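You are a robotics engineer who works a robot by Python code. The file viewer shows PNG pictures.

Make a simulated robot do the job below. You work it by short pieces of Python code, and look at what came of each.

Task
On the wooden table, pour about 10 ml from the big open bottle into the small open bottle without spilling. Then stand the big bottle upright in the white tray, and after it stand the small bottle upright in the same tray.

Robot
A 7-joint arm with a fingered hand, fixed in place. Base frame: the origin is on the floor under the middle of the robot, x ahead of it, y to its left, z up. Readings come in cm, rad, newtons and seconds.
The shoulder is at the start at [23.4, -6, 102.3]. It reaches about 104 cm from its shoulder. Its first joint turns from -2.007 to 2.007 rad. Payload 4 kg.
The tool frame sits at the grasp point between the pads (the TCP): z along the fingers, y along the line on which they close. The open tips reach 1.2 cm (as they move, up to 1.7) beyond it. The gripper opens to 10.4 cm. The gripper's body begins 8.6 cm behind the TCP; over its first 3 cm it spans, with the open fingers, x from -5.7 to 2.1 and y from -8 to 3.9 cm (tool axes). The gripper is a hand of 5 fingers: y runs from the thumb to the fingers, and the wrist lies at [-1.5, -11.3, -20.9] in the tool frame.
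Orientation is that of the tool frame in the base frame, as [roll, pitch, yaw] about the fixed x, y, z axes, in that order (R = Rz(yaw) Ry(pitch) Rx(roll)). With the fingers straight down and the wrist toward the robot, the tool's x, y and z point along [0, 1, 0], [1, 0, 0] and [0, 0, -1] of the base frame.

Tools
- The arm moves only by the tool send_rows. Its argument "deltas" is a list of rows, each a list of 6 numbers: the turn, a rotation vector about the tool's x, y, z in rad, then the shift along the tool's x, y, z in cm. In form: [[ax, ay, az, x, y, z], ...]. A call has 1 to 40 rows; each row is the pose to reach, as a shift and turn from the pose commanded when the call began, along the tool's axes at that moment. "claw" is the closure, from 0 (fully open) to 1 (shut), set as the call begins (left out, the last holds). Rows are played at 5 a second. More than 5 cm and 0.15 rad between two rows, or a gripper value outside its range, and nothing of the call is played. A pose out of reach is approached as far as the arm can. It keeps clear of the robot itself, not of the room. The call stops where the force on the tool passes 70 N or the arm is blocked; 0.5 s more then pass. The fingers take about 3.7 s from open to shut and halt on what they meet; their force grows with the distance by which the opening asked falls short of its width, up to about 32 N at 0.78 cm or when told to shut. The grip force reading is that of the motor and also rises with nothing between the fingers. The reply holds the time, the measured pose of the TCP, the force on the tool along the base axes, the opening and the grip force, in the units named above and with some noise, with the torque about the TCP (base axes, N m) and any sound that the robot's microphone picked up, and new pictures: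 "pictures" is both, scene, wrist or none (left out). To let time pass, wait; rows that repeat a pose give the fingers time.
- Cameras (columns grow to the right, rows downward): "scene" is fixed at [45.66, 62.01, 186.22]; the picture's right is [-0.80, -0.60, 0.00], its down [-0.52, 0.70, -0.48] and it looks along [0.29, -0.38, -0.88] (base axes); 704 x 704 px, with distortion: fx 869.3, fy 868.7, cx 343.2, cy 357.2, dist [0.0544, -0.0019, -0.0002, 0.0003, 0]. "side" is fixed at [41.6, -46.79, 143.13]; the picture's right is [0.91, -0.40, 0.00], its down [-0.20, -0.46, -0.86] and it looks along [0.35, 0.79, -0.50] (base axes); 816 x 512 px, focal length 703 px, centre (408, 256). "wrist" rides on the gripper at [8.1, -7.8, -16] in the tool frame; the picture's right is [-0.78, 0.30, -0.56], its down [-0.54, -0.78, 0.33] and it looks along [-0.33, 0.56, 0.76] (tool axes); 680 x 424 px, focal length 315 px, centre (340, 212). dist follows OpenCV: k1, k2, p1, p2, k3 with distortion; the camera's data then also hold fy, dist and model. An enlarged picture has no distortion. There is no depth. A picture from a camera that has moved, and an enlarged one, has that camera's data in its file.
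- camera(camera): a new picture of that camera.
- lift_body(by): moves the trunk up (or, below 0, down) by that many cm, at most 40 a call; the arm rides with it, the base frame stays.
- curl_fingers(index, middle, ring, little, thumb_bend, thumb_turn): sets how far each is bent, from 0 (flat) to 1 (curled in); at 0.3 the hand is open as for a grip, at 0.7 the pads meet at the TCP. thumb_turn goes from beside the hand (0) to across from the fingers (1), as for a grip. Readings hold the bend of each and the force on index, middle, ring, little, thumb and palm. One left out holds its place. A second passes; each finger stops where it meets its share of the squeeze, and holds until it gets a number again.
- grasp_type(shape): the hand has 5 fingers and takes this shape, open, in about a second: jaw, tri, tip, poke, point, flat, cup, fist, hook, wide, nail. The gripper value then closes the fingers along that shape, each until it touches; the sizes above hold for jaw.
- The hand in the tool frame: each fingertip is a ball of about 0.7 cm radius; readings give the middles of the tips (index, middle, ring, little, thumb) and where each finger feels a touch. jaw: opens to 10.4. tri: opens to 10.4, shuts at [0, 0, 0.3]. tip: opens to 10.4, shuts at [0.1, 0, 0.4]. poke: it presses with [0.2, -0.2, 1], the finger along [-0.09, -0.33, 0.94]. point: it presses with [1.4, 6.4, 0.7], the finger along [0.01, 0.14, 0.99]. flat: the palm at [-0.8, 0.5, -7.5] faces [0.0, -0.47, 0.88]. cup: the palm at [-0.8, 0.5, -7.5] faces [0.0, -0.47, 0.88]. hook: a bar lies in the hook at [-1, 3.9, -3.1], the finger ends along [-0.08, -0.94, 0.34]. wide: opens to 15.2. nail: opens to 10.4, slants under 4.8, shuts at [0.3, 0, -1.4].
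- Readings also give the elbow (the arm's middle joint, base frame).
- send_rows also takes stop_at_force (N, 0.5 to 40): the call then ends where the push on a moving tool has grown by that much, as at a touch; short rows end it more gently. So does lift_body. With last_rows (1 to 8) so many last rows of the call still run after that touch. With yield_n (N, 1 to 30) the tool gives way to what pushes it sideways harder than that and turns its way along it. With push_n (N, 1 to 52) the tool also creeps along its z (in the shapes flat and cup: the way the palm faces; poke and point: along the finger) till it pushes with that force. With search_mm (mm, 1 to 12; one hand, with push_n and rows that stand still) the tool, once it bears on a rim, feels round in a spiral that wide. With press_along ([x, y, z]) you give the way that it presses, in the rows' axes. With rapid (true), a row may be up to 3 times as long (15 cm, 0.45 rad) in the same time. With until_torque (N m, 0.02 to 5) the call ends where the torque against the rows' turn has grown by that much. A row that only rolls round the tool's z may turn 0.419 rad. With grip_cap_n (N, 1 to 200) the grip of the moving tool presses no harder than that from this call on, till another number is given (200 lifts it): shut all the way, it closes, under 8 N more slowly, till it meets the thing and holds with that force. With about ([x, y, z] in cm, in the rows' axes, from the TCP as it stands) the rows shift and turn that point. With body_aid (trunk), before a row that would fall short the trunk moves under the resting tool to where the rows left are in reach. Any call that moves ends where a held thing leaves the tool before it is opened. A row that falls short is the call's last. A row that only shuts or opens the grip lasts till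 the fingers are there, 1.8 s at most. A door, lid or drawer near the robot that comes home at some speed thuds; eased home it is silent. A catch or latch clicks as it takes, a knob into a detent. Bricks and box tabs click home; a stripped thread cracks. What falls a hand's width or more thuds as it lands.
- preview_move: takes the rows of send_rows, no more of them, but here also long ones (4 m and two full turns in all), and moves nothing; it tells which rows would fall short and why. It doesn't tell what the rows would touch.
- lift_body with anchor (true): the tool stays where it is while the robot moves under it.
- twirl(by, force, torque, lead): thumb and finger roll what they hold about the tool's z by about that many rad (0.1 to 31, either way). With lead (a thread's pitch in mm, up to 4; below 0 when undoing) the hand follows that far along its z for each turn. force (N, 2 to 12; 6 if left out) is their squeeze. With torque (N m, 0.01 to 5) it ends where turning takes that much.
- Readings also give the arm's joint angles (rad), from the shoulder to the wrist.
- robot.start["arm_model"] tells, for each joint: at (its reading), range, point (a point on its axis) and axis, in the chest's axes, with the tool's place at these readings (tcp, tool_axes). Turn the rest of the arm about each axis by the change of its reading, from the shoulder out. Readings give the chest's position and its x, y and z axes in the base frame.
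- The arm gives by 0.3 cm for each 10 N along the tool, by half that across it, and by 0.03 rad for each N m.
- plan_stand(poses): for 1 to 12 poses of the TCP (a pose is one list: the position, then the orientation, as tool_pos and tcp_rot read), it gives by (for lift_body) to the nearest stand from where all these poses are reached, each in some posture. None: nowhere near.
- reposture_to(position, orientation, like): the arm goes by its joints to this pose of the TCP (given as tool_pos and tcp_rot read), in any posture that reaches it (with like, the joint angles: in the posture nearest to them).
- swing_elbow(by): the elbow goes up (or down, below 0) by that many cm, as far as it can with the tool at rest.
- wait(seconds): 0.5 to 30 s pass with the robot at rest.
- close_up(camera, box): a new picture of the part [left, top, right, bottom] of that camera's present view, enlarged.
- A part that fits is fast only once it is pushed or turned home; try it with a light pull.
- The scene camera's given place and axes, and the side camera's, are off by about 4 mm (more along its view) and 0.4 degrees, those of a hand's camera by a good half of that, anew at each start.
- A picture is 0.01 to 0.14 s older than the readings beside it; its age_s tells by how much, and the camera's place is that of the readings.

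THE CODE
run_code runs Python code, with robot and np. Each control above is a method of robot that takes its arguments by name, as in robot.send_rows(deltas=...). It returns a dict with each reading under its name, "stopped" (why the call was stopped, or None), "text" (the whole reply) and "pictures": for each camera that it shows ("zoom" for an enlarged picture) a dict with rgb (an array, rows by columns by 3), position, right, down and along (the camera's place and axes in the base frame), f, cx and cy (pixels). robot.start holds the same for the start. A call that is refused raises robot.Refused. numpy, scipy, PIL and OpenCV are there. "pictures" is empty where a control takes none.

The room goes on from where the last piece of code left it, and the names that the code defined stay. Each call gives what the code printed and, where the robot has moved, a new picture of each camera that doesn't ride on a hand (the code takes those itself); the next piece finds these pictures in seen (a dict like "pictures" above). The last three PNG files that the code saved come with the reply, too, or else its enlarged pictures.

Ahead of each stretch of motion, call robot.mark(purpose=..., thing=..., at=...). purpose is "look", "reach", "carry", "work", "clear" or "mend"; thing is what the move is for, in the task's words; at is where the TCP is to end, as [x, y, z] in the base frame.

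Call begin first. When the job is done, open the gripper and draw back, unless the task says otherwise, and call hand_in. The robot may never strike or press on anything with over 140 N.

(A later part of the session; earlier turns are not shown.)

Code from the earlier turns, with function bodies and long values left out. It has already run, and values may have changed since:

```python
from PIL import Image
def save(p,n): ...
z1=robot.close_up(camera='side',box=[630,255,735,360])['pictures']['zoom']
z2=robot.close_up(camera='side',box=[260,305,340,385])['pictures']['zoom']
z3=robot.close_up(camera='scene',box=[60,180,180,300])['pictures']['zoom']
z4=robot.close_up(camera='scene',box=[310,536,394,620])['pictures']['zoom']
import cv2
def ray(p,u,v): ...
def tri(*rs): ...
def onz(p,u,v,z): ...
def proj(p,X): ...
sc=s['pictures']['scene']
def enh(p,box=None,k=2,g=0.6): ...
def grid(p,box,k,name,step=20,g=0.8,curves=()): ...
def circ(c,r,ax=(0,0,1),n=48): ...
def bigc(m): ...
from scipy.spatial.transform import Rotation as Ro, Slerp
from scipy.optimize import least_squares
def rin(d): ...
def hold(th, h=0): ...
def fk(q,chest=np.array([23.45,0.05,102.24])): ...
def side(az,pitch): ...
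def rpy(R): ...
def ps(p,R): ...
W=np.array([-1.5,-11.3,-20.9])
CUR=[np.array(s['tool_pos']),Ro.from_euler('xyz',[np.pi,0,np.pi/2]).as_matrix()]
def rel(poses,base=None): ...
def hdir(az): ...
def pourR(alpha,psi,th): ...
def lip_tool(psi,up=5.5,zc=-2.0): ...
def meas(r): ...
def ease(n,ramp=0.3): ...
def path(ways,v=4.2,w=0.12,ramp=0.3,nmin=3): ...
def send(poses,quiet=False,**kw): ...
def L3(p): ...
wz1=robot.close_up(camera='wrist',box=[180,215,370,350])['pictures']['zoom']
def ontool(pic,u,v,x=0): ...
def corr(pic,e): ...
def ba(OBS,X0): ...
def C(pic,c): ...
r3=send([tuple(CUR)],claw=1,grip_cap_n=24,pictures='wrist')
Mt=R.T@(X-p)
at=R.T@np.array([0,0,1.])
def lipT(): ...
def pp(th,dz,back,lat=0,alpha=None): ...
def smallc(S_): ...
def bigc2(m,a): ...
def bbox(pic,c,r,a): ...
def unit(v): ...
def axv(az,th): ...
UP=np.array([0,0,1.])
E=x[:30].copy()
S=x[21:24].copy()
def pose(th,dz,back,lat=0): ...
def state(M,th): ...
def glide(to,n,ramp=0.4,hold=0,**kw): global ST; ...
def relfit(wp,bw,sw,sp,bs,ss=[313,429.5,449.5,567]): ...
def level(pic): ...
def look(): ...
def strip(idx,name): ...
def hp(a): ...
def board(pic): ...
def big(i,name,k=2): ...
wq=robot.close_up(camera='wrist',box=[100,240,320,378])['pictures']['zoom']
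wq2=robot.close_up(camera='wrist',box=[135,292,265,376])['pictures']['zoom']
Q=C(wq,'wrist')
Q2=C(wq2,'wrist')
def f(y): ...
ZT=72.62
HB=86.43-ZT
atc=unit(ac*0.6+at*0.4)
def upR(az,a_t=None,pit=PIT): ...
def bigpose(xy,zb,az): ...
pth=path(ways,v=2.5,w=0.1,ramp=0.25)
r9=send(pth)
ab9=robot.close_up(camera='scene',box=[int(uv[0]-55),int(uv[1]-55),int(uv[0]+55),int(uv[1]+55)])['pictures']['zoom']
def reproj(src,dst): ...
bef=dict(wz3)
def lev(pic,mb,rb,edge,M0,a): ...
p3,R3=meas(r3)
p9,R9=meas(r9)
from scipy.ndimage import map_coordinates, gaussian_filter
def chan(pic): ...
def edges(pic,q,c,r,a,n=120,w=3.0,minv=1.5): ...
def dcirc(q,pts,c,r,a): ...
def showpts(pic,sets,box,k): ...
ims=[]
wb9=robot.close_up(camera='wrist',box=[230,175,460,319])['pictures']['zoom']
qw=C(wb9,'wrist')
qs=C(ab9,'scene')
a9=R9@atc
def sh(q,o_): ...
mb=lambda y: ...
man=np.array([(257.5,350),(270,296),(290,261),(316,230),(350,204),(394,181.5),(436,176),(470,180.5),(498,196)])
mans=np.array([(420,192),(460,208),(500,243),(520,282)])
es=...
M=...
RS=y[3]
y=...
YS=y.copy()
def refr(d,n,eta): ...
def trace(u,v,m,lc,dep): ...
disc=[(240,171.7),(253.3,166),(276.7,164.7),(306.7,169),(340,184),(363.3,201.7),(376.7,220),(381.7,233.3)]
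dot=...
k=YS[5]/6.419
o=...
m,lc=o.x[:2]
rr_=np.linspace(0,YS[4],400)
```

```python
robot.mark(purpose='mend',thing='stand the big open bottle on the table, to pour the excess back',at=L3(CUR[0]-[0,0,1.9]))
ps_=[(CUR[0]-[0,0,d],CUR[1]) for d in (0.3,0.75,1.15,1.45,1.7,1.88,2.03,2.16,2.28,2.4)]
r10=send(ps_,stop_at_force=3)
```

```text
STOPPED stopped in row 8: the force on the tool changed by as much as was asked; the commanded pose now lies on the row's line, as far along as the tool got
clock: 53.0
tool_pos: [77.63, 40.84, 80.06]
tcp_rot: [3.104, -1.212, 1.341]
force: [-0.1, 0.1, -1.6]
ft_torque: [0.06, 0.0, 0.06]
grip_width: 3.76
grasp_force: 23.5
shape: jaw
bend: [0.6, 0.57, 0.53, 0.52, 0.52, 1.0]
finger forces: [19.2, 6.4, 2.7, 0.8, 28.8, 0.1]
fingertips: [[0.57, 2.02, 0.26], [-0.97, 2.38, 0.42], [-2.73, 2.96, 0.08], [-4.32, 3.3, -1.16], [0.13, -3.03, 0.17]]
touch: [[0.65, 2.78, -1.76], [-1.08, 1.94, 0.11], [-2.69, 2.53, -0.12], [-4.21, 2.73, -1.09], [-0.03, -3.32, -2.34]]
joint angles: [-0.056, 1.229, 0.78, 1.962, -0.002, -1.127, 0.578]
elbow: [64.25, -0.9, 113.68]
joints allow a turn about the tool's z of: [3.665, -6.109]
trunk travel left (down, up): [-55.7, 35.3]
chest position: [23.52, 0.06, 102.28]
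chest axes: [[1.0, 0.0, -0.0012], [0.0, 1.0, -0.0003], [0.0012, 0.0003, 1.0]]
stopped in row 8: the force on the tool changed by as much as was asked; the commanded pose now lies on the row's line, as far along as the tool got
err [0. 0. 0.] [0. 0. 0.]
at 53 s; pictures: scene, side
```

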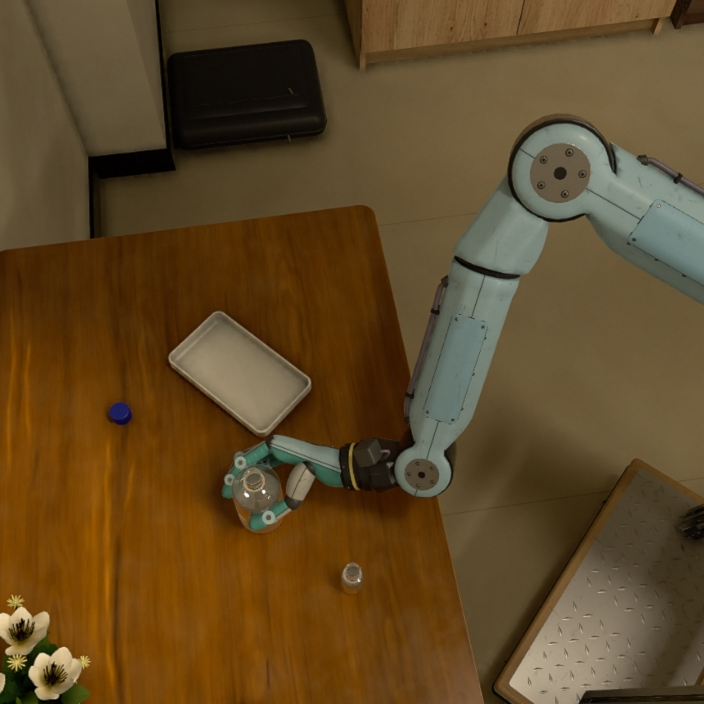

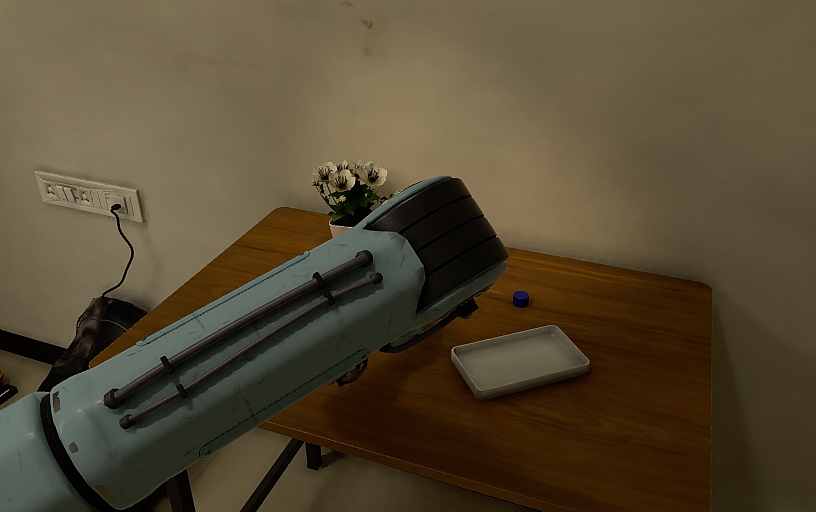

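```python
CUR[:]=[np.r_[ps_[0][0][:2],79.85],ps_[0][1]];GB=(CUR[0].copy(),CUR[1].copy())
robot.mark(purpose='mend',thing='let go of the big open bottle',at=L3(CUR[0]))
r=robot.grasp_type(shape='tri');print(r['text'])
assert r['grip_width']>9.5 and max(r['finger forces'])<1
PS=42;Rs=side(85,PS)
gs=np.r_[S[:2],ZT+3.7]-0.17*hdir(85)-np.array([0.05,-.11,.19])
pres=gs-5.5*Rs[:,2]
pth=path([(CUR[0]-8.3*hdir(75)+[0,0,1],side(76,24)),(np.array([68,32.5,81.8]),side(81,35)),(pres,Rs)],v=2.8,w=0.1,ramp=.25)
pv=robot.preview_move(deltas=rel(pth))['text'];print(len(pth),pv);assert 'every row' in pv
T=np.array(r['fingertips'])
mb_=min(np.linalg.norm((p_+T@R_.T)[:,:2]-[76.9,38.9],axis=1).min() for p_,R_ in pth);ms_=min(np.linalg.norm((p_+T@R_.T)[:,:2]-S[:2],axis=1).min() for p_,R_ in pth);print(mb_,ms_)
assert mb_>5 and ms_>3.3
robot.mark(purpose='mend',thing='reach for the small open bottle, to pour the excess back',at=L3(gs))
r11=send(pth,pictures='wrist');w11=r11['pictures']['wrist'];save(w11,'w.png')
a11=robot.close_up(camera='scene',box=[215,450,405,640])['pictures']['zoom'];save(a11,'a.png')
```

```text
clock: 53.9
tool_pos: [77.59, 40.87, 80.01]
tcp_rot: [3.099, -1.212, 1.346]
force: [0.2, 0.6, -0.9]
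ft_torque: [0.06, -0.1, 0.0]
grip_width: 10.16
grasp_force: 0.1
shape: tri
bend: [0.32, 0.32, 0.78, 0.85, 0.33, 0.85]
finger forces: [0.0, 0.0, 51.0, 74.0, 79.1, 0.1]
fingertips: [[0.92, 5.79, 0.29], [-0.98, 5.71, 0.51], [-2.84, 0.76, -2.79], [-4.1, -0.29, -4.5], [2.02, -6.87, -0.31]]
touch: [-, -, [-2.27, 0.21, -2.5], [-3.54, -0.79, -4.34], [0.9, -4.02, -5.29]]
joint angles: [-0.056, 1.23, 0.78, 1.962, -0.002, -1.131, 0.578]
elbow: [64.12, -0.9, 113.7]
trunk travel left (down, up): [-55.7, 35.3]
chest position: [23.52, 0.06, 102.28]
chest axes: [[1.0, 0.0, -0.0012], [0.0, 1.0, -0.0003], [0.0012, 0.0003, 1.0]]
Traceback (most recent call last):
  File "code38", line 5, in <module>
    assert r['grip_width']>9.5 and max(r['finger forces'])<1
           ^^^^^^^^^^^^^^^^^^^^^^^^^^^^^^^^^^^^^^^^^^^^^^^^^
AssertionError
at 54 s; pictures: scene, side
```

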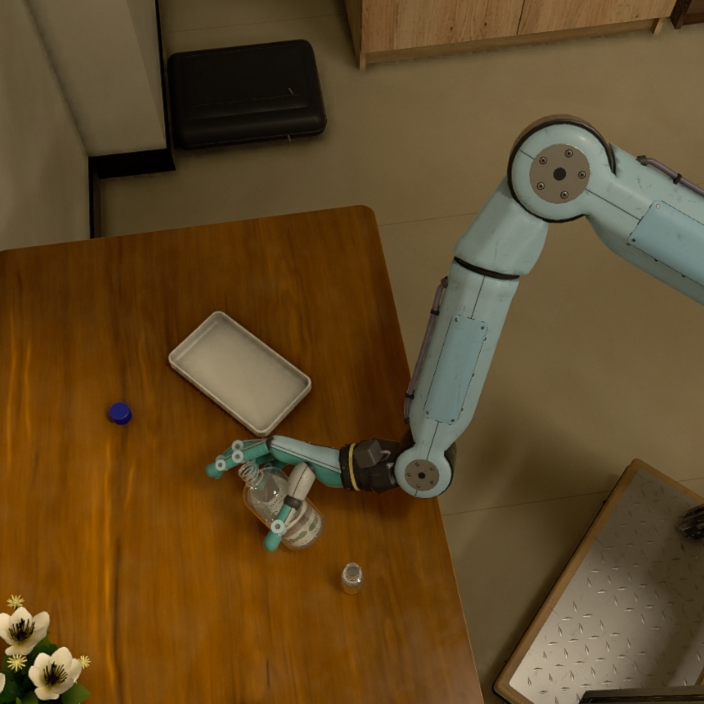

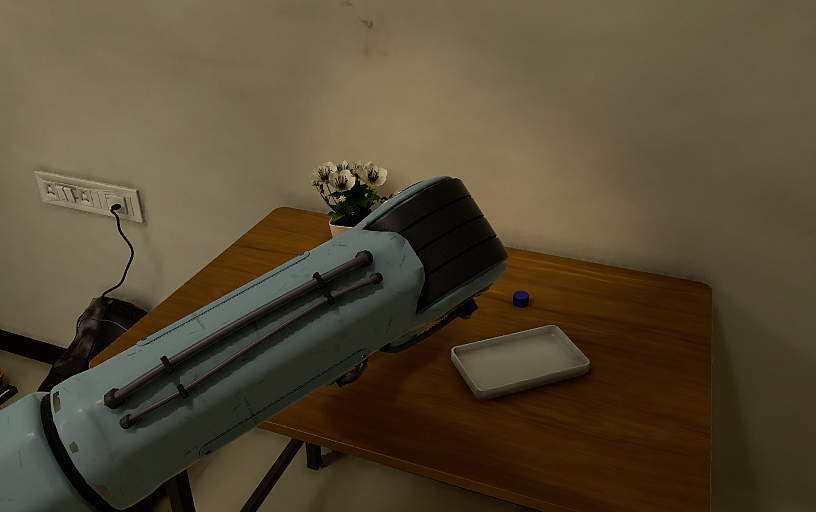

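```python
rr=robot.camera(camera='wrist');print(rr['text']);w12=rr['pictures']['wrist']
wb12=robot.close_up(camera='wrist',box=[180,150,600,412])['pictures']['zoom'];grid(wb12,[0,0,680,424],2,'a.png')
a12=robot.close_up(camera='scene',box=[195,420,345,570])['pictures']['zoom'];grid(a12,[20,40,680,680],2,'b.png')
save(w12,'w.png')
```

```text
taken
at 57 s; pictures: a.png, b.png, w.png
```

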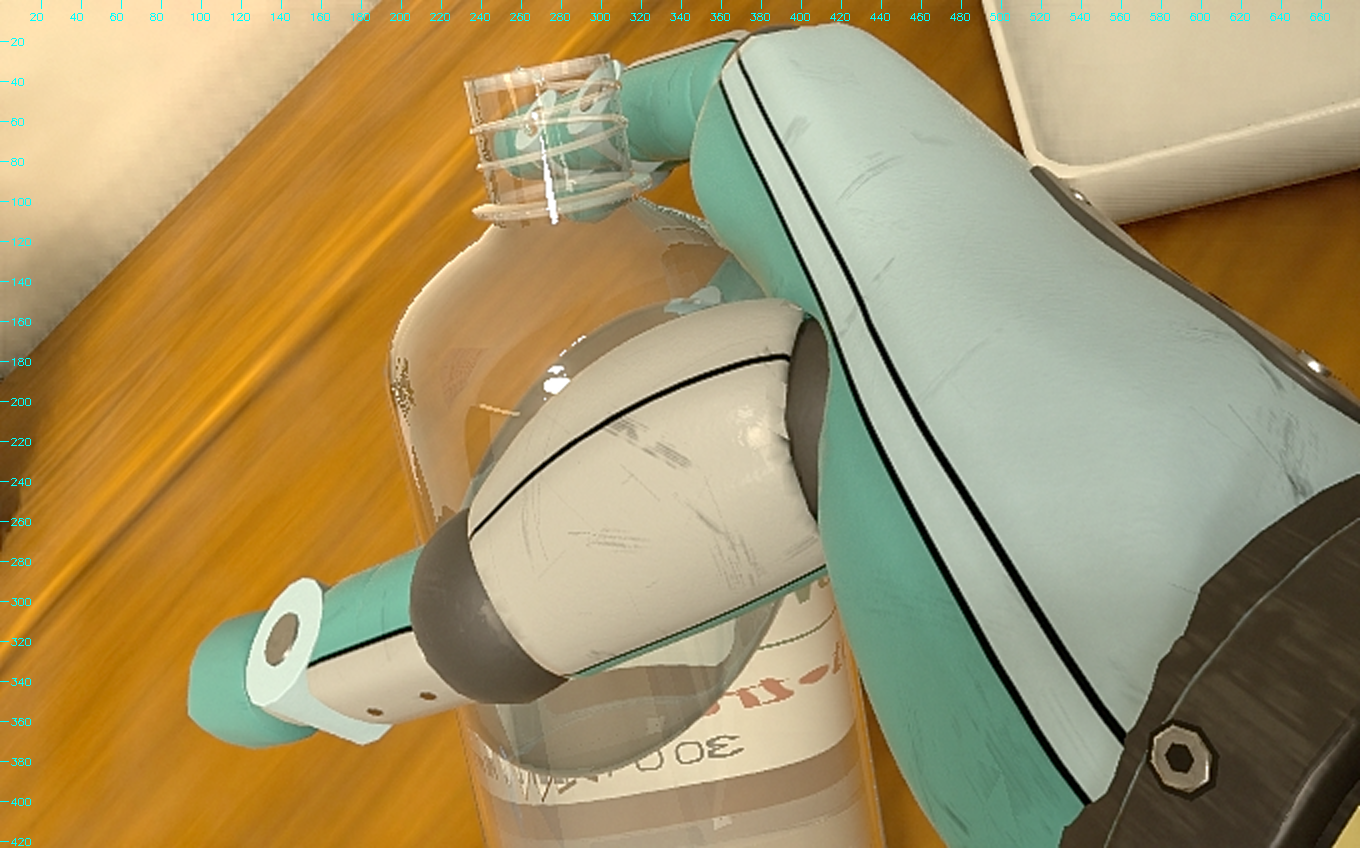

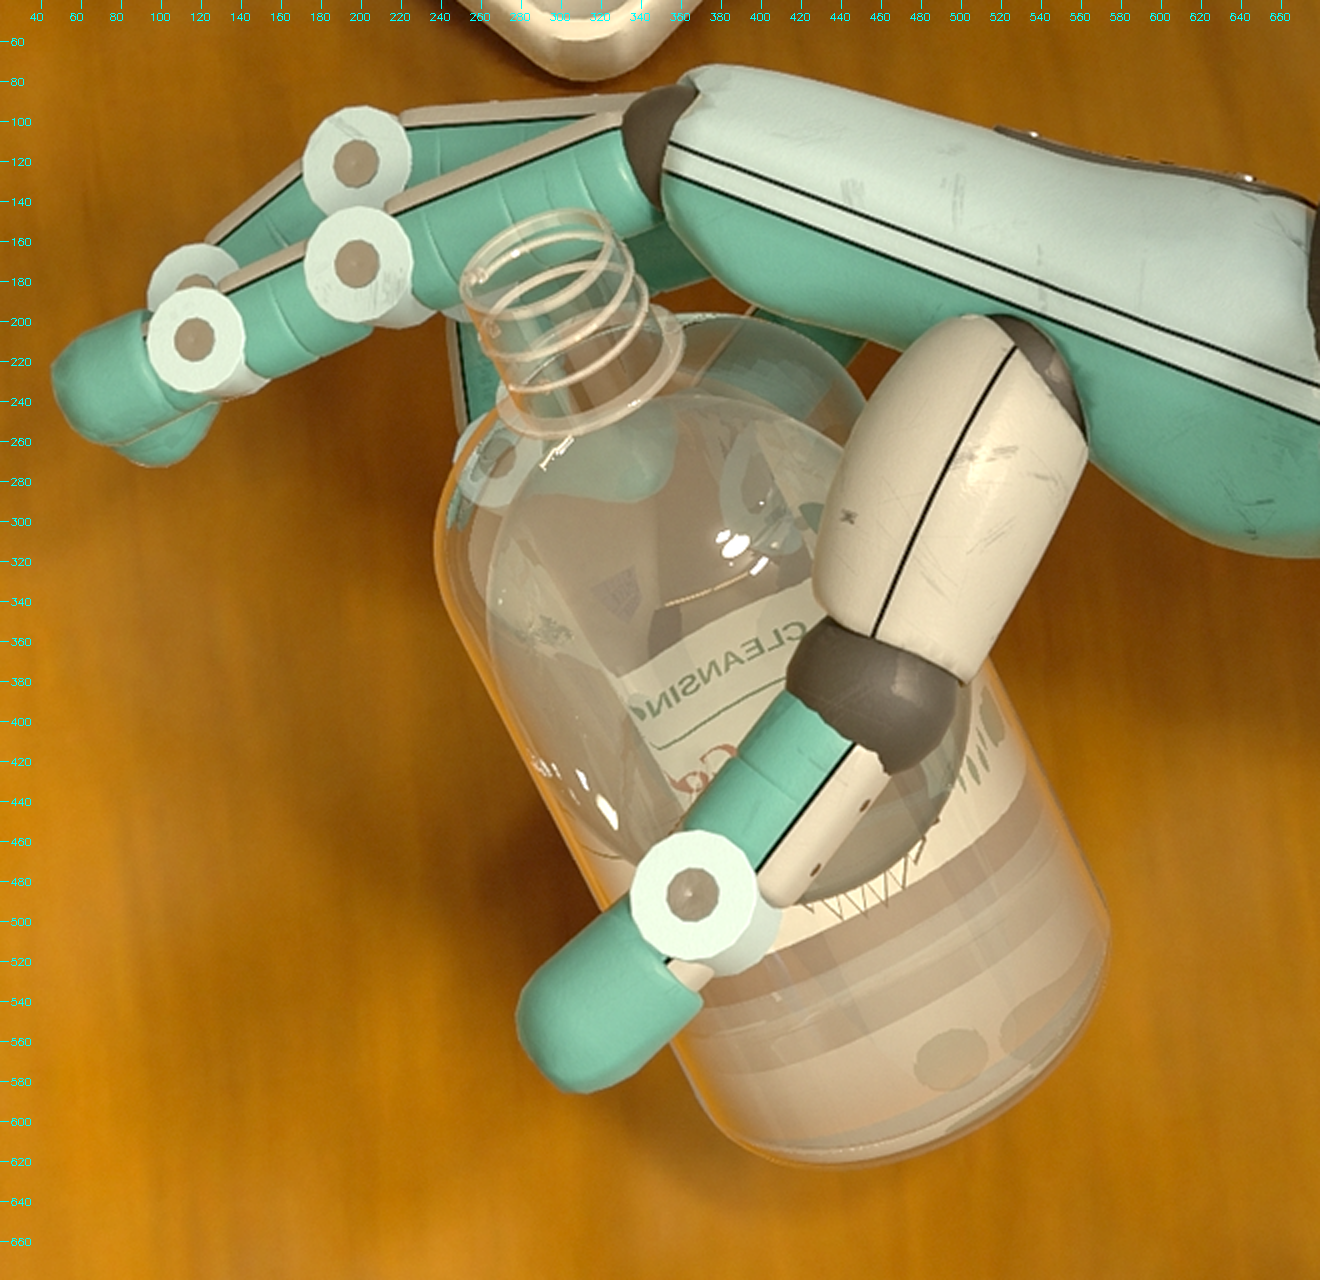

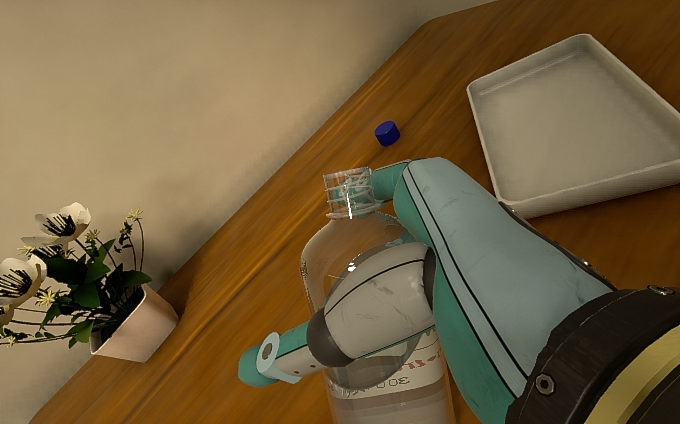

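```python
qw=C(wb12,'wrist');qs=C(a12,'scene')
def dline(q,uv,M,a):
    og,d=ray(q,*uv);n=unit(np.cross(d,a));return abs((og-M)@n)
M,_=tri(ray(qw,268,32),ray(qs,288,170))
def f(y):
    M=y[:3];a=axv(y[3],y[4]);w=sh(qw,y[5:8])
    return np.r_[(bbox(w,M,1.09,a)-[232,304.5,26,39])*.6,bbox(qs,M,1.09,a)-[250,326,143,198],
      [(dline(qs,uv,M,a)-3.14)*35 for uv in ((246,351),(320,490),(370,585),(516,370),(570,488))],
      [(dline(w,uv,M,a)-3.14)*25 for uv in ((198,205),(210,268),(228,358),(241,422),(425,330),(442,420))],y[5:8]/.1]
o=least_squares(f,np.r_[M,-15,30,0,0,0]);y=o.x;print(y,o.fun)
Mw=y[:3];aw=axv(y[3],y[4]);bot=circ(Mw-(HB-.1)*aw,3.0,aw);print('lowest',bot[bot[:,2].argmin()],ZT)
p,R=meas(r);print('tool',R.T@(Mw-p),R.T@aw)
for t in r['touch']:
    print(t)
for t in ([-2.27,0.21,-2.5],[-3.54,-0.79,-4.34],[0.9,-4.02,-5.29]):
    w=p+R@np.array(t)-Mw;print('depth',-w@aw,'radial',R.T@(w-(w@aw)*aw),np.linalg.norm(w-(w@aw)*aw))
v=np.cross(aw,UP);Rfix=Ro.from_rotvec(unit(v)*np.radians(y[4])).as_matrix();R2=Rfix@R;p2=np.r_[77,39,ZT+HB]-R2@(R.T@(Mw-p))
for n,t in (('wrist',W),('thumb',[2,-6.9,-.3]),('edge',[-5.8,-8,-11.6]),('edge2',[-5.8,-5,-8.6]),('cam',[8.1,-7.8,-16]),('little',[-4.1,-.3,-4.5])):
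    print(n,p2+R2@np.array(t)-[0,0,ZT])
```

```text
[ 78.589  36.475  85.493 -20.079  38.021  -0.079  -0.175  -0.08 ] [ 0.428  0.639 -0.21   0.371 -0.364  0.476  0.741 -1.031 -0.36  -2.03  -2.725 -1.012 -3.315 -1.666 -0.583  0.388  0.956 -1.439  0.672 -0.789 -1.75
 -0.804]
lowest [72.83  38.441 72.847] 72.62
tool [ 3.708  2.196 -5.64 ] [ 0.711  0.625 -0.323]
None
None
[-2.27, 0.21, -2.5]
[-3.54, -0.79, -4.34]
[0.9, -4.02, -5.29]
depth 6.5021279539731704 radial [-1.358  2.081  1.042] 2.694581070409352
depth 7.436362877710159 radial [-1.964  1.665 -1.099] 2.7997415428901533
depth 5.995273424275333 radial [ 1.452 -2.466 -1.584] 3.270945144371934
wrist [61.999 26.155  6.592]
thumb [73.382 44.166  5.186]
edge [70.807 30.884  2.601]
edge2 [74.484 32.795  3.509]
cam [62.58  34.692 14.021]
little [79.192 36.208  6.334]
at 57 s; pictures: none, as the robot has not moved
```

```python
r=robot.wait(seconds=0.5);print(r['text'])
wb13=robot.close_up(camera='wrist',box=[180,150,600,412])['pictures']['zoom']
a13=robot.close_up(camera='scene',box=[195,420,345,570])['pictures']['zoom']
Image.fromarray(np.vstack([np.hstack([enh(wb12,[180,0,400,160],3),enh(wb13,[180,0,400,160],3)]),np.hstack([enh(a12,[200,120,420,280],3),enh(a13,[200,120,420,280],3)])])).save('a.png')
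p,R=meas(r)
for t in r['touch']:
    if t is None: continue
    w=p+R@np.array(t)-Mw;print('depth',-w@aw,'radial',R.T@(w-(w@aw)*aw),np.linalg.norm(w-(w@aw)*aw))
aa=robot.close_up(camera='scene',box=[150,380,470,700])['pictures']['zoom'];grid(aa,[0,0,704,704],2,'b.png')
```

```text
clock: 59.5
tool_pos: [77.61, 40.88, 80.02]
tcp_rot: [3.094, -1.214, 1.351]
force: [-0.1, 0.2, -2.4]
mean force: [-0.01, -0.19, -2.12]
ft_torque: [0.04, -0.09, -0.01]
grip_width: 9.3
grasp_force: 0.0
shape: tri
bend: [0.3, 0.3, 0.82, 0.96, 0.38, 0.82]
finger forces: [0.1, 0.0, 57.9, 19.0, 66.1, 0.0]
fingertips: [[0.95, 5.82, 0.3], [-0.86, 5.94, 0.42], [-2.77, 1.39, -3.89], [-3.7, -0.83, -6.2], [2.36, -5.89, -0.12]]
touch: [-, -, [-2.31, 0.7, -3.98], [-3.5, -0.93, -5.32], [1.08, -3.97, -5.3]]
joint angles: [-0.056, 1.232, 0.78, 1.96, -0.003, -1.133, 0.578]
elbow: [64.12, -0.9, 113.7]
trunk travel left (down, up): [-55.7, 35.3]
chest position: [23.52, 0.06, 102.28]
chest axes: [[1.0, 0.0, -0.0012], [0.0, 1.0, -0.0003], [0.0012, 0.0003, 1.0]]
depth 5.734285562846567 radial [-1.94   2.107 -0.178] 2.869200262818286
depth 7.170849636535881 radial [-2.109  1.377 -1.979] 3.203560810750812
depth 5.8299046139025865 radial [ 1.518 -2.503 -1.529] 3.3028746770556987
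at 61 s; pictures: scene, side, a.png, b.png
```

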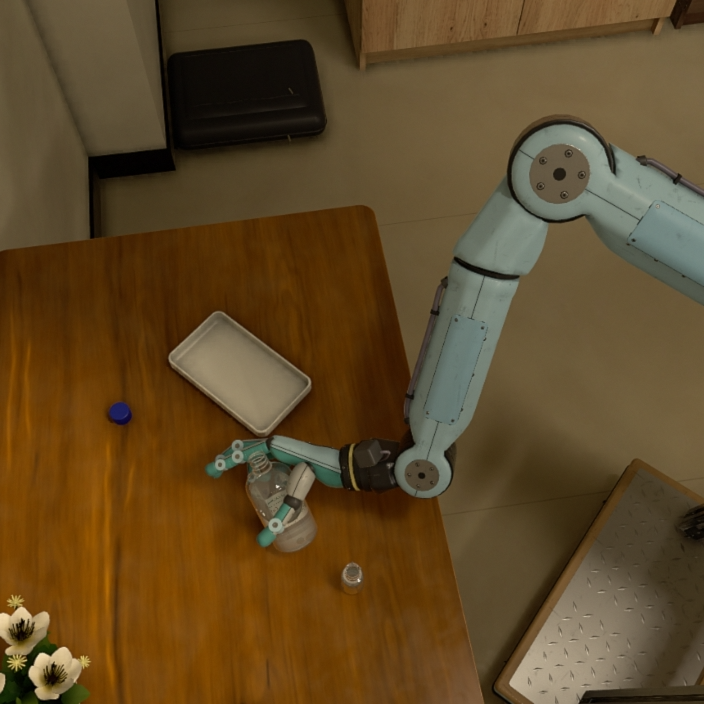

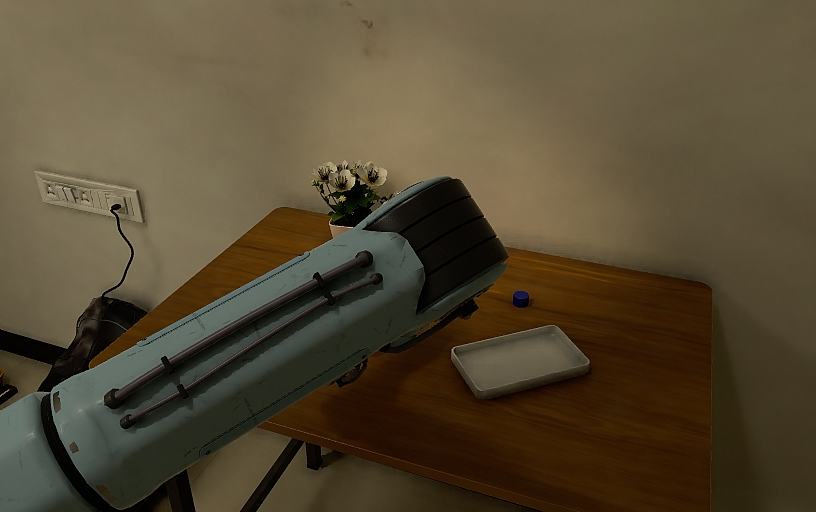

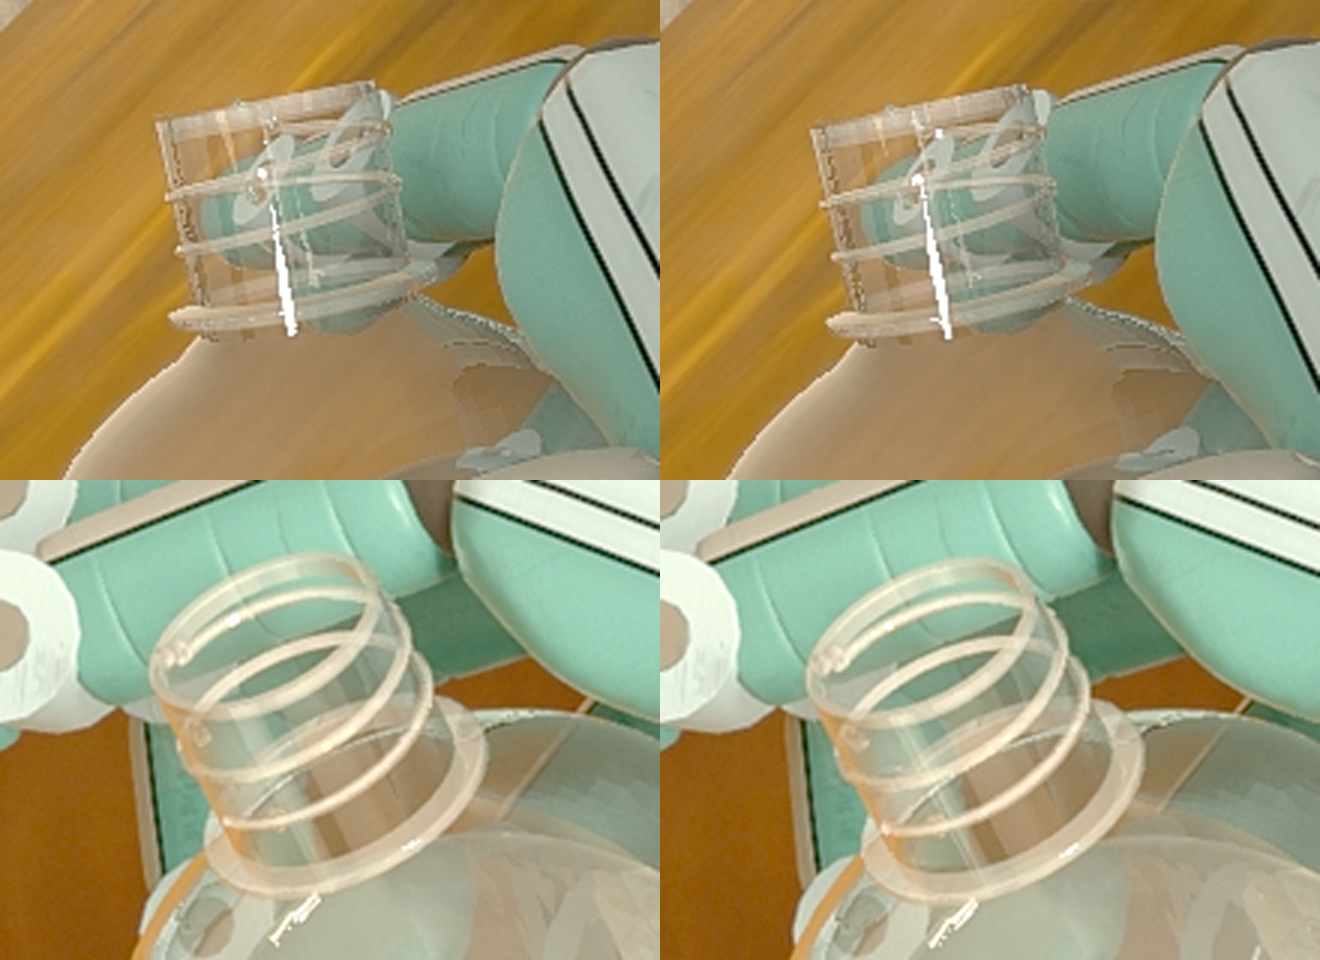

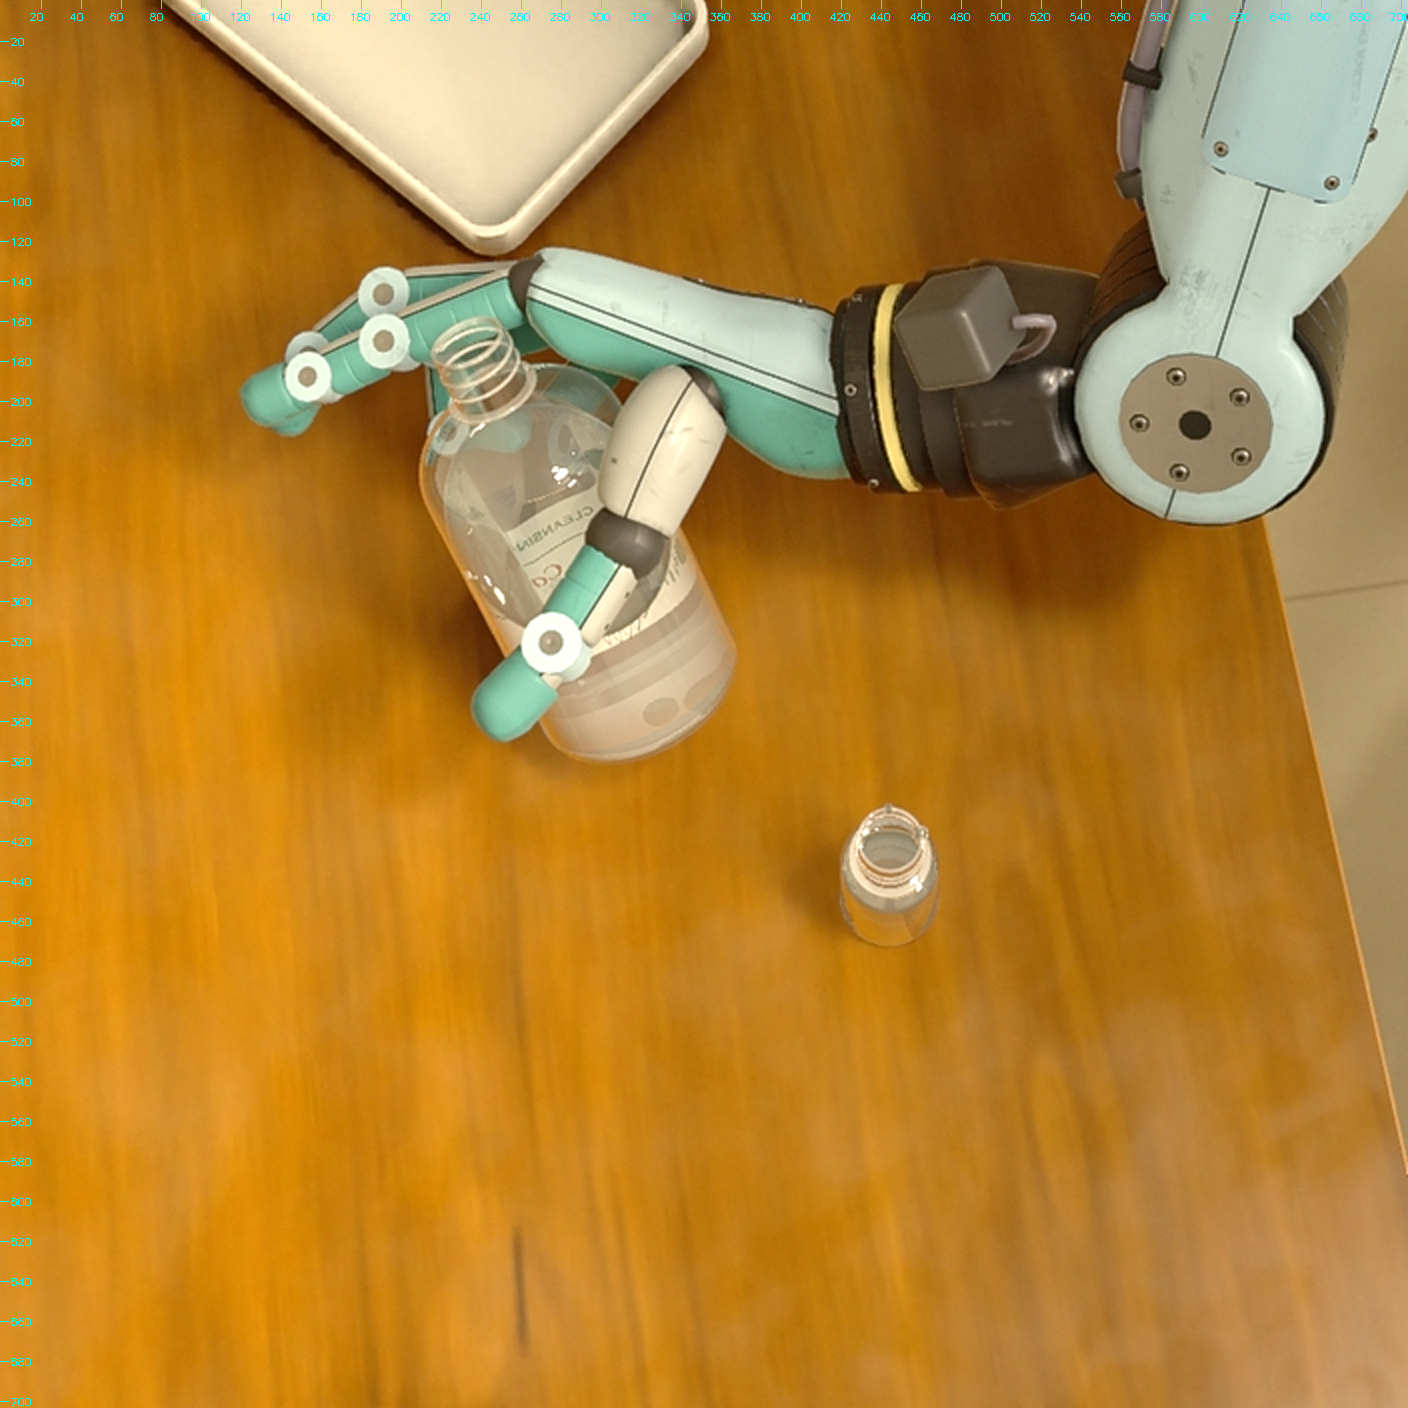

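```python
Mw=Mw+[0,0.06,0];aw=axv(-19.3,38)
Mc2=CUR[1].T@(Mw-CUR[0]);ac2=CUR[1].T@aw
rv=unit(np.cross(aw,UP))*np.radians(38);R0=CUR[1].copy();c0=Mw-6*aw;B2=np.array([73.5,30.5])
pth=[]
for t in ease(13,.35):
    R_=Ro.from_rotvec(rv*t).as_matrix()@R0;a=R_@ac2;c=np.r_[c0[:2]*(1-t)+B2*t,0]
    low=circ(c-(HB-6.1)*a,3.0,a)[:,2].min();c[2]=72.87+0.8*min(1,t*8)-0.3*t-low
    pth.append((c+6*a-R_@Mc2,R_))
pv=robot.preview_move(deltas=rel(pth))['text'];print(pv);assert 'every row' in pv
robot.mark(purpose='mend',thing='turn the wedged big open bottle upright',at=L3(pth[-1][0]))
r14=send(pth)
wb14=robot.close_up(camera='wrist',box=[180,150,600,412])['pictures']['zoom']
uv=proj(sc,np.r_[B2,81])[0].astype(int);SB=[int(uv[0]-70),int(uv[1]-70),int(uv[0]+70),int(uv[1]+70)]
a14=robot.close_up(camera='scene',box=SB)['pictures']['zoom']
Mw=CUR[0]+CUR[1]@Mc2
cv=[(circ(Mw,1.09),(255,0,0)),(circ(Mw-6.69*UP,3.05),(0,0,255)),(circ(Mw-13.4*UP,3.14),(0,255,0))]
grid(C(wb14,'wrist'),[80,0,560,424],2,'a.png',curves=cv);grid(C(a14,'scene'),[80,100,640,620],2,'b.png',curves=cv)
```

```text
every row is in reach
fingertips at the last pose, as now bent (base frame): [[80.6, 33.3, 85.5], [81.5, 32.4, 84.3], [76.9, 28.6, 81.5], [74.7, 26.7, 80.2], [71.0, 36.0, 79.4]]
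clock: 65.9
tool_pos: [76.37, 33.73, 81.32]
tcp_rot: [2.032, -0.79, 2.294]
force: [0.4, 0.0, -1.7]
ft_torque: [0.06, -0.06, -0.01]
grip_width: 9.4
grasp_force: 0.0
shape: tri
bend: [0.3, 0.3, 0.82, 0.96, 0.37, 0.82]
finger forces: [0.0, 0.0, 55.8, 23.2, 67.6, 0.0]
fingertips: [[0.95, 5.82, 0.3], [-0.86, 5.94, 0.42], [-2.81, 1.4, -4.06], [-3.7, -0.83, -6.2], [2.37, -5.9, -0.01]]
touch: [-, -, [-2.29, 0.72, -4.07], [-3.47, -0.93, -5.31], [1.13, -3.92, -5.45]]
joint angles: [-0.12, 1.227, 0.513, 2.063, -0.309, -1.656, 0.309]
elbow: [64.38, 1.0, 113.26]
joints allow a turn about the tool's z of: [3.84, -5.411]
trunk travel left (down, up): [-55.7, 35.3]
chest position: [23.52, 0.05, 102.28]
chest axes: [[1.0, 0.0, -0.0012], [0.0, 1.0, -0.0002], [0.0012, 0.0002, 1.0]]
err [-0.003 -0.07   0.135] [-0.024 -0.231  0.209]
at 66 s; pictures: scene, side, a.png, b.png
```

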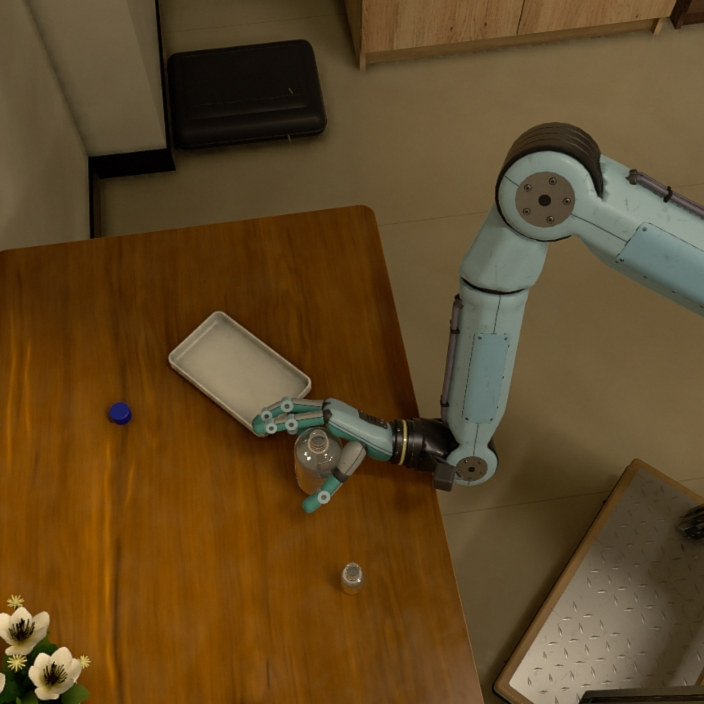

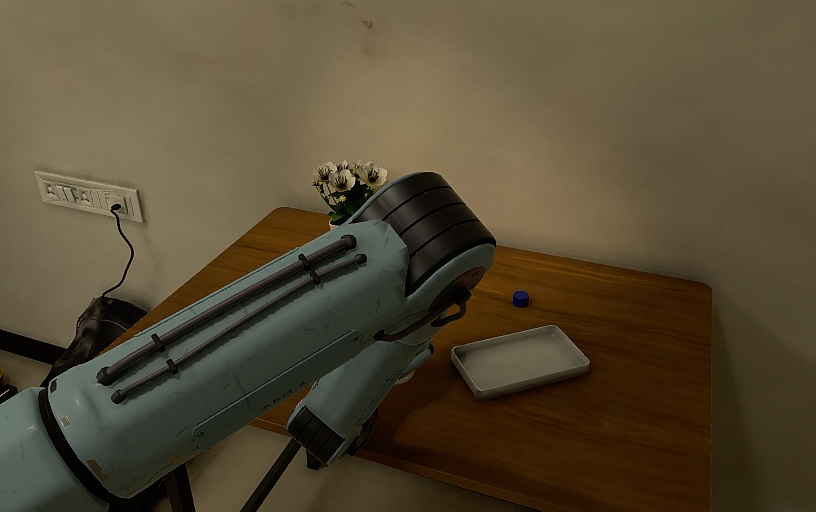

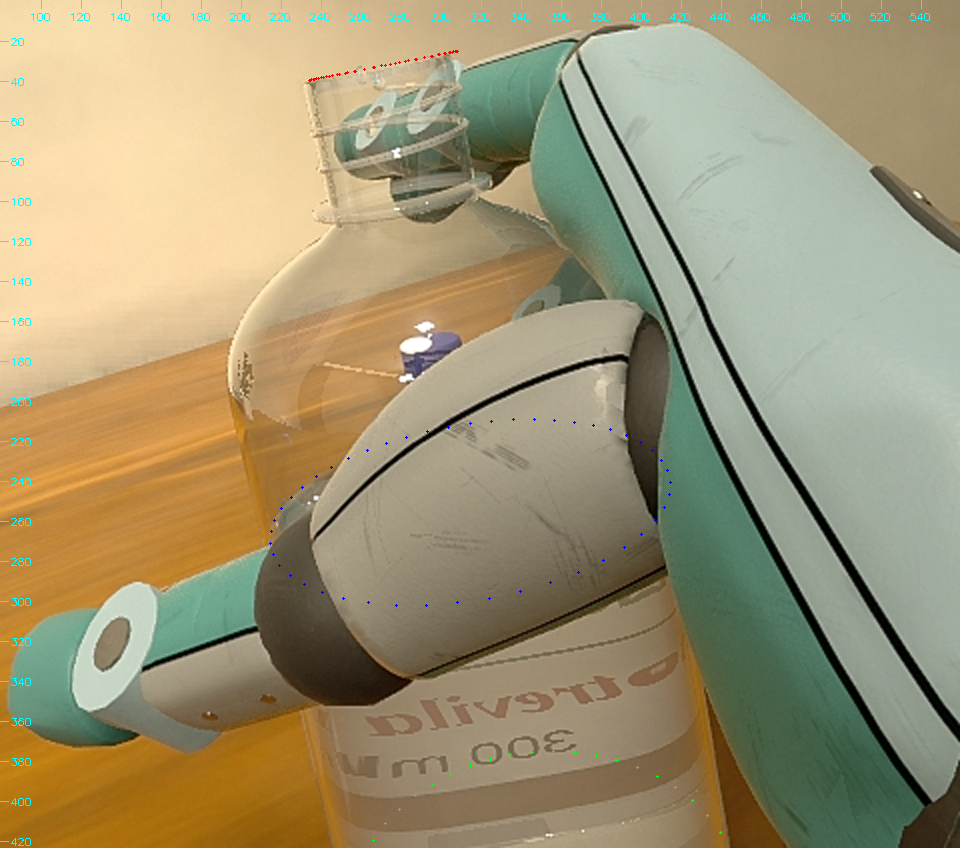

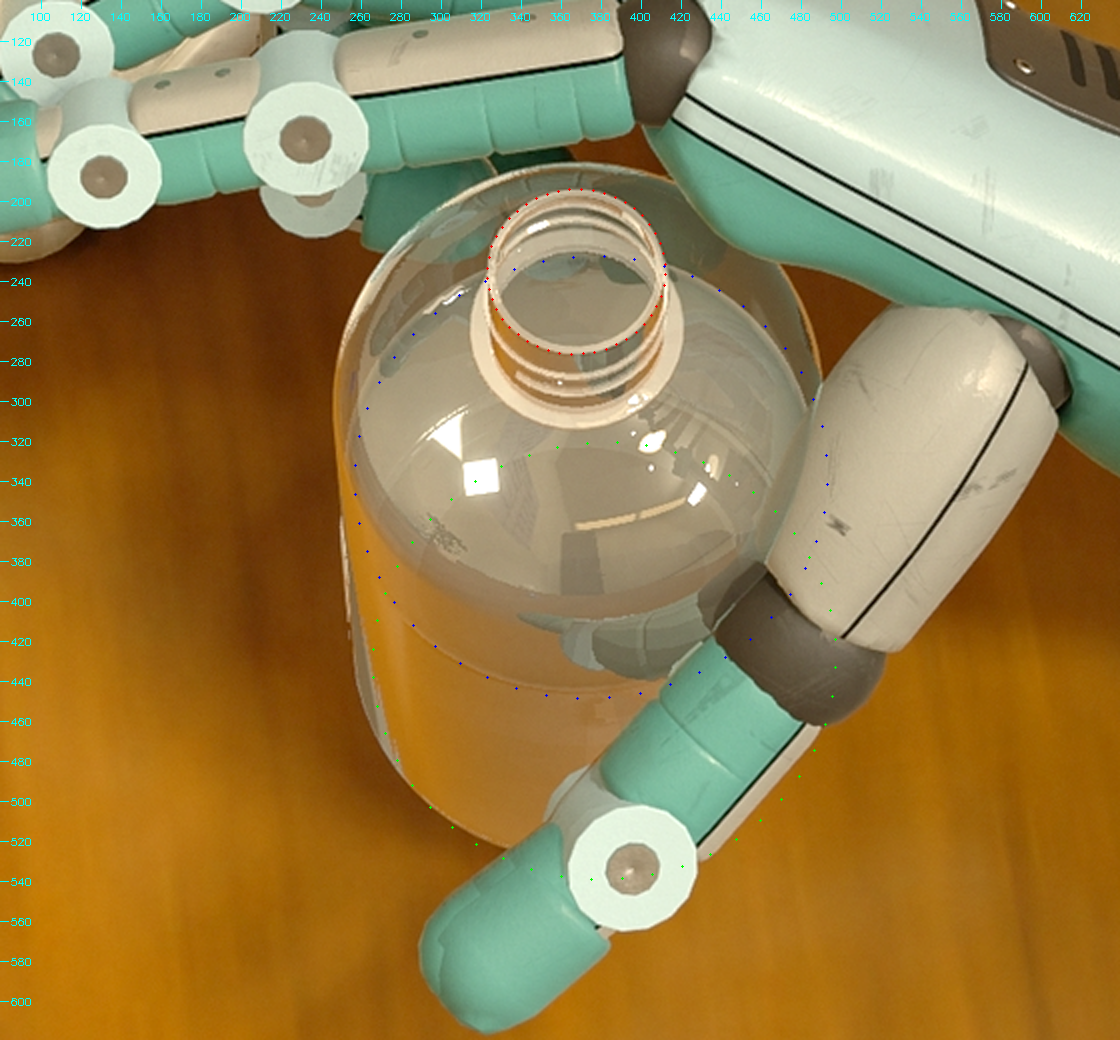

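```python
robot.mark(purpose='mend',thing='stand the big open bottle on the table and ease the thumb off',at=L3(CUR[0]-[0,0,.7]))
c0=CUR[0].copy();R0=CUR[1].copy()
r=send([(c0-[0,0,d],R0) for d in (0.2,0.4,0.58,0.74,0.88,1.0,1.12,1.25)],stop_at_force=4,quiet=True)
if r['stopped']: CUR[:]=[np.r_[c0[:2],r['tool_pos'][2]-0.15],R0]
print(r['tool_pos'],r['force'],r['finger forces'])
assert r['stopped']
r=robot.curl_fingers(thumb_turn=0.76,thumb_bend=0.33);print(r['text'])
a15=robot.close_up(camera='scene',box=SB)['pictures']['zoom'];wb15=robot.camera(camera='wrist')['pictures']['wrist']
Mw=CUR[0]+CUR[1]@Mc2;print(Mw)
cv=[(circ(Mw,1.09),(255,0,0)),(circ(Mw-6.69*UP,3.05),(0,0,255)),(circ(Mw-13.4*UP,3.14),(0,255,0))]
grid(C(wb15,'wrist'),[180,130,520,424],3,'a.png',curves=cv);grid(C(a15,'scene'),[80,100,640,660],2,'b.png',curves=cv)
```

```text
STOPPED stopped in row 8: the force on the tool changed by as much as was asked; the commanded pose now lies on the row's line, as far along as the tool got
[76.41, 33.62, 80.6] [-0.2, -0.1, 1.6] [0.0, 0.0, 57.7, 23.3, 69.0, 0.1]
clock: 69.7
tool_pos: [76.36, 33.64, 80.56]
tcp_rot: [2.037, -0.792, 2.287]
force: [0.1, -0.6, -0.1]
mean force: [0.04, -0.22, 0.39]
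ft_torque: [0.05, -0.01, 0.01]
grip_width: 11.25
grasp_force: 19.0
shape: fingers
bend: [0.3, 0.3, 0.8, 0.97, 0.3, 0.74]
finger forces: [0.0, 0.0, 8.2, 11.9, 18.4, 0.1]
fingertips: [[0.95, 5.82, 0.3], [-0.86, 5.94, 0.42], [-2.9, 1.28, -3.93], [-3.21, -0.69, -6.18], [4.91, -6.22, -1.02]]
touch: [-, -, [-2.28, 0.55, -3.8], [-3.17, -0.71, -5.19], [1.44, -3.63, -5.18]]
joint angles: [-0.124, 1.241, 0.508, 2.054, -0.314, -1.66, 0.307]
elbow: [64.37, 1.13, 112.62]
trunk travel left (down, up): [-55.7, 35.3]
chest position: [23.52, 0.05, 102.28]
chest axes: [[1.0, 0.0, -0.0012], [0.0, 1.0, -0.0002], [0.0012, 0.0002, 1.0]]
[73.5   30.5   86.345]
at 70 s; pictures: scene, side, a.png, b.png
```

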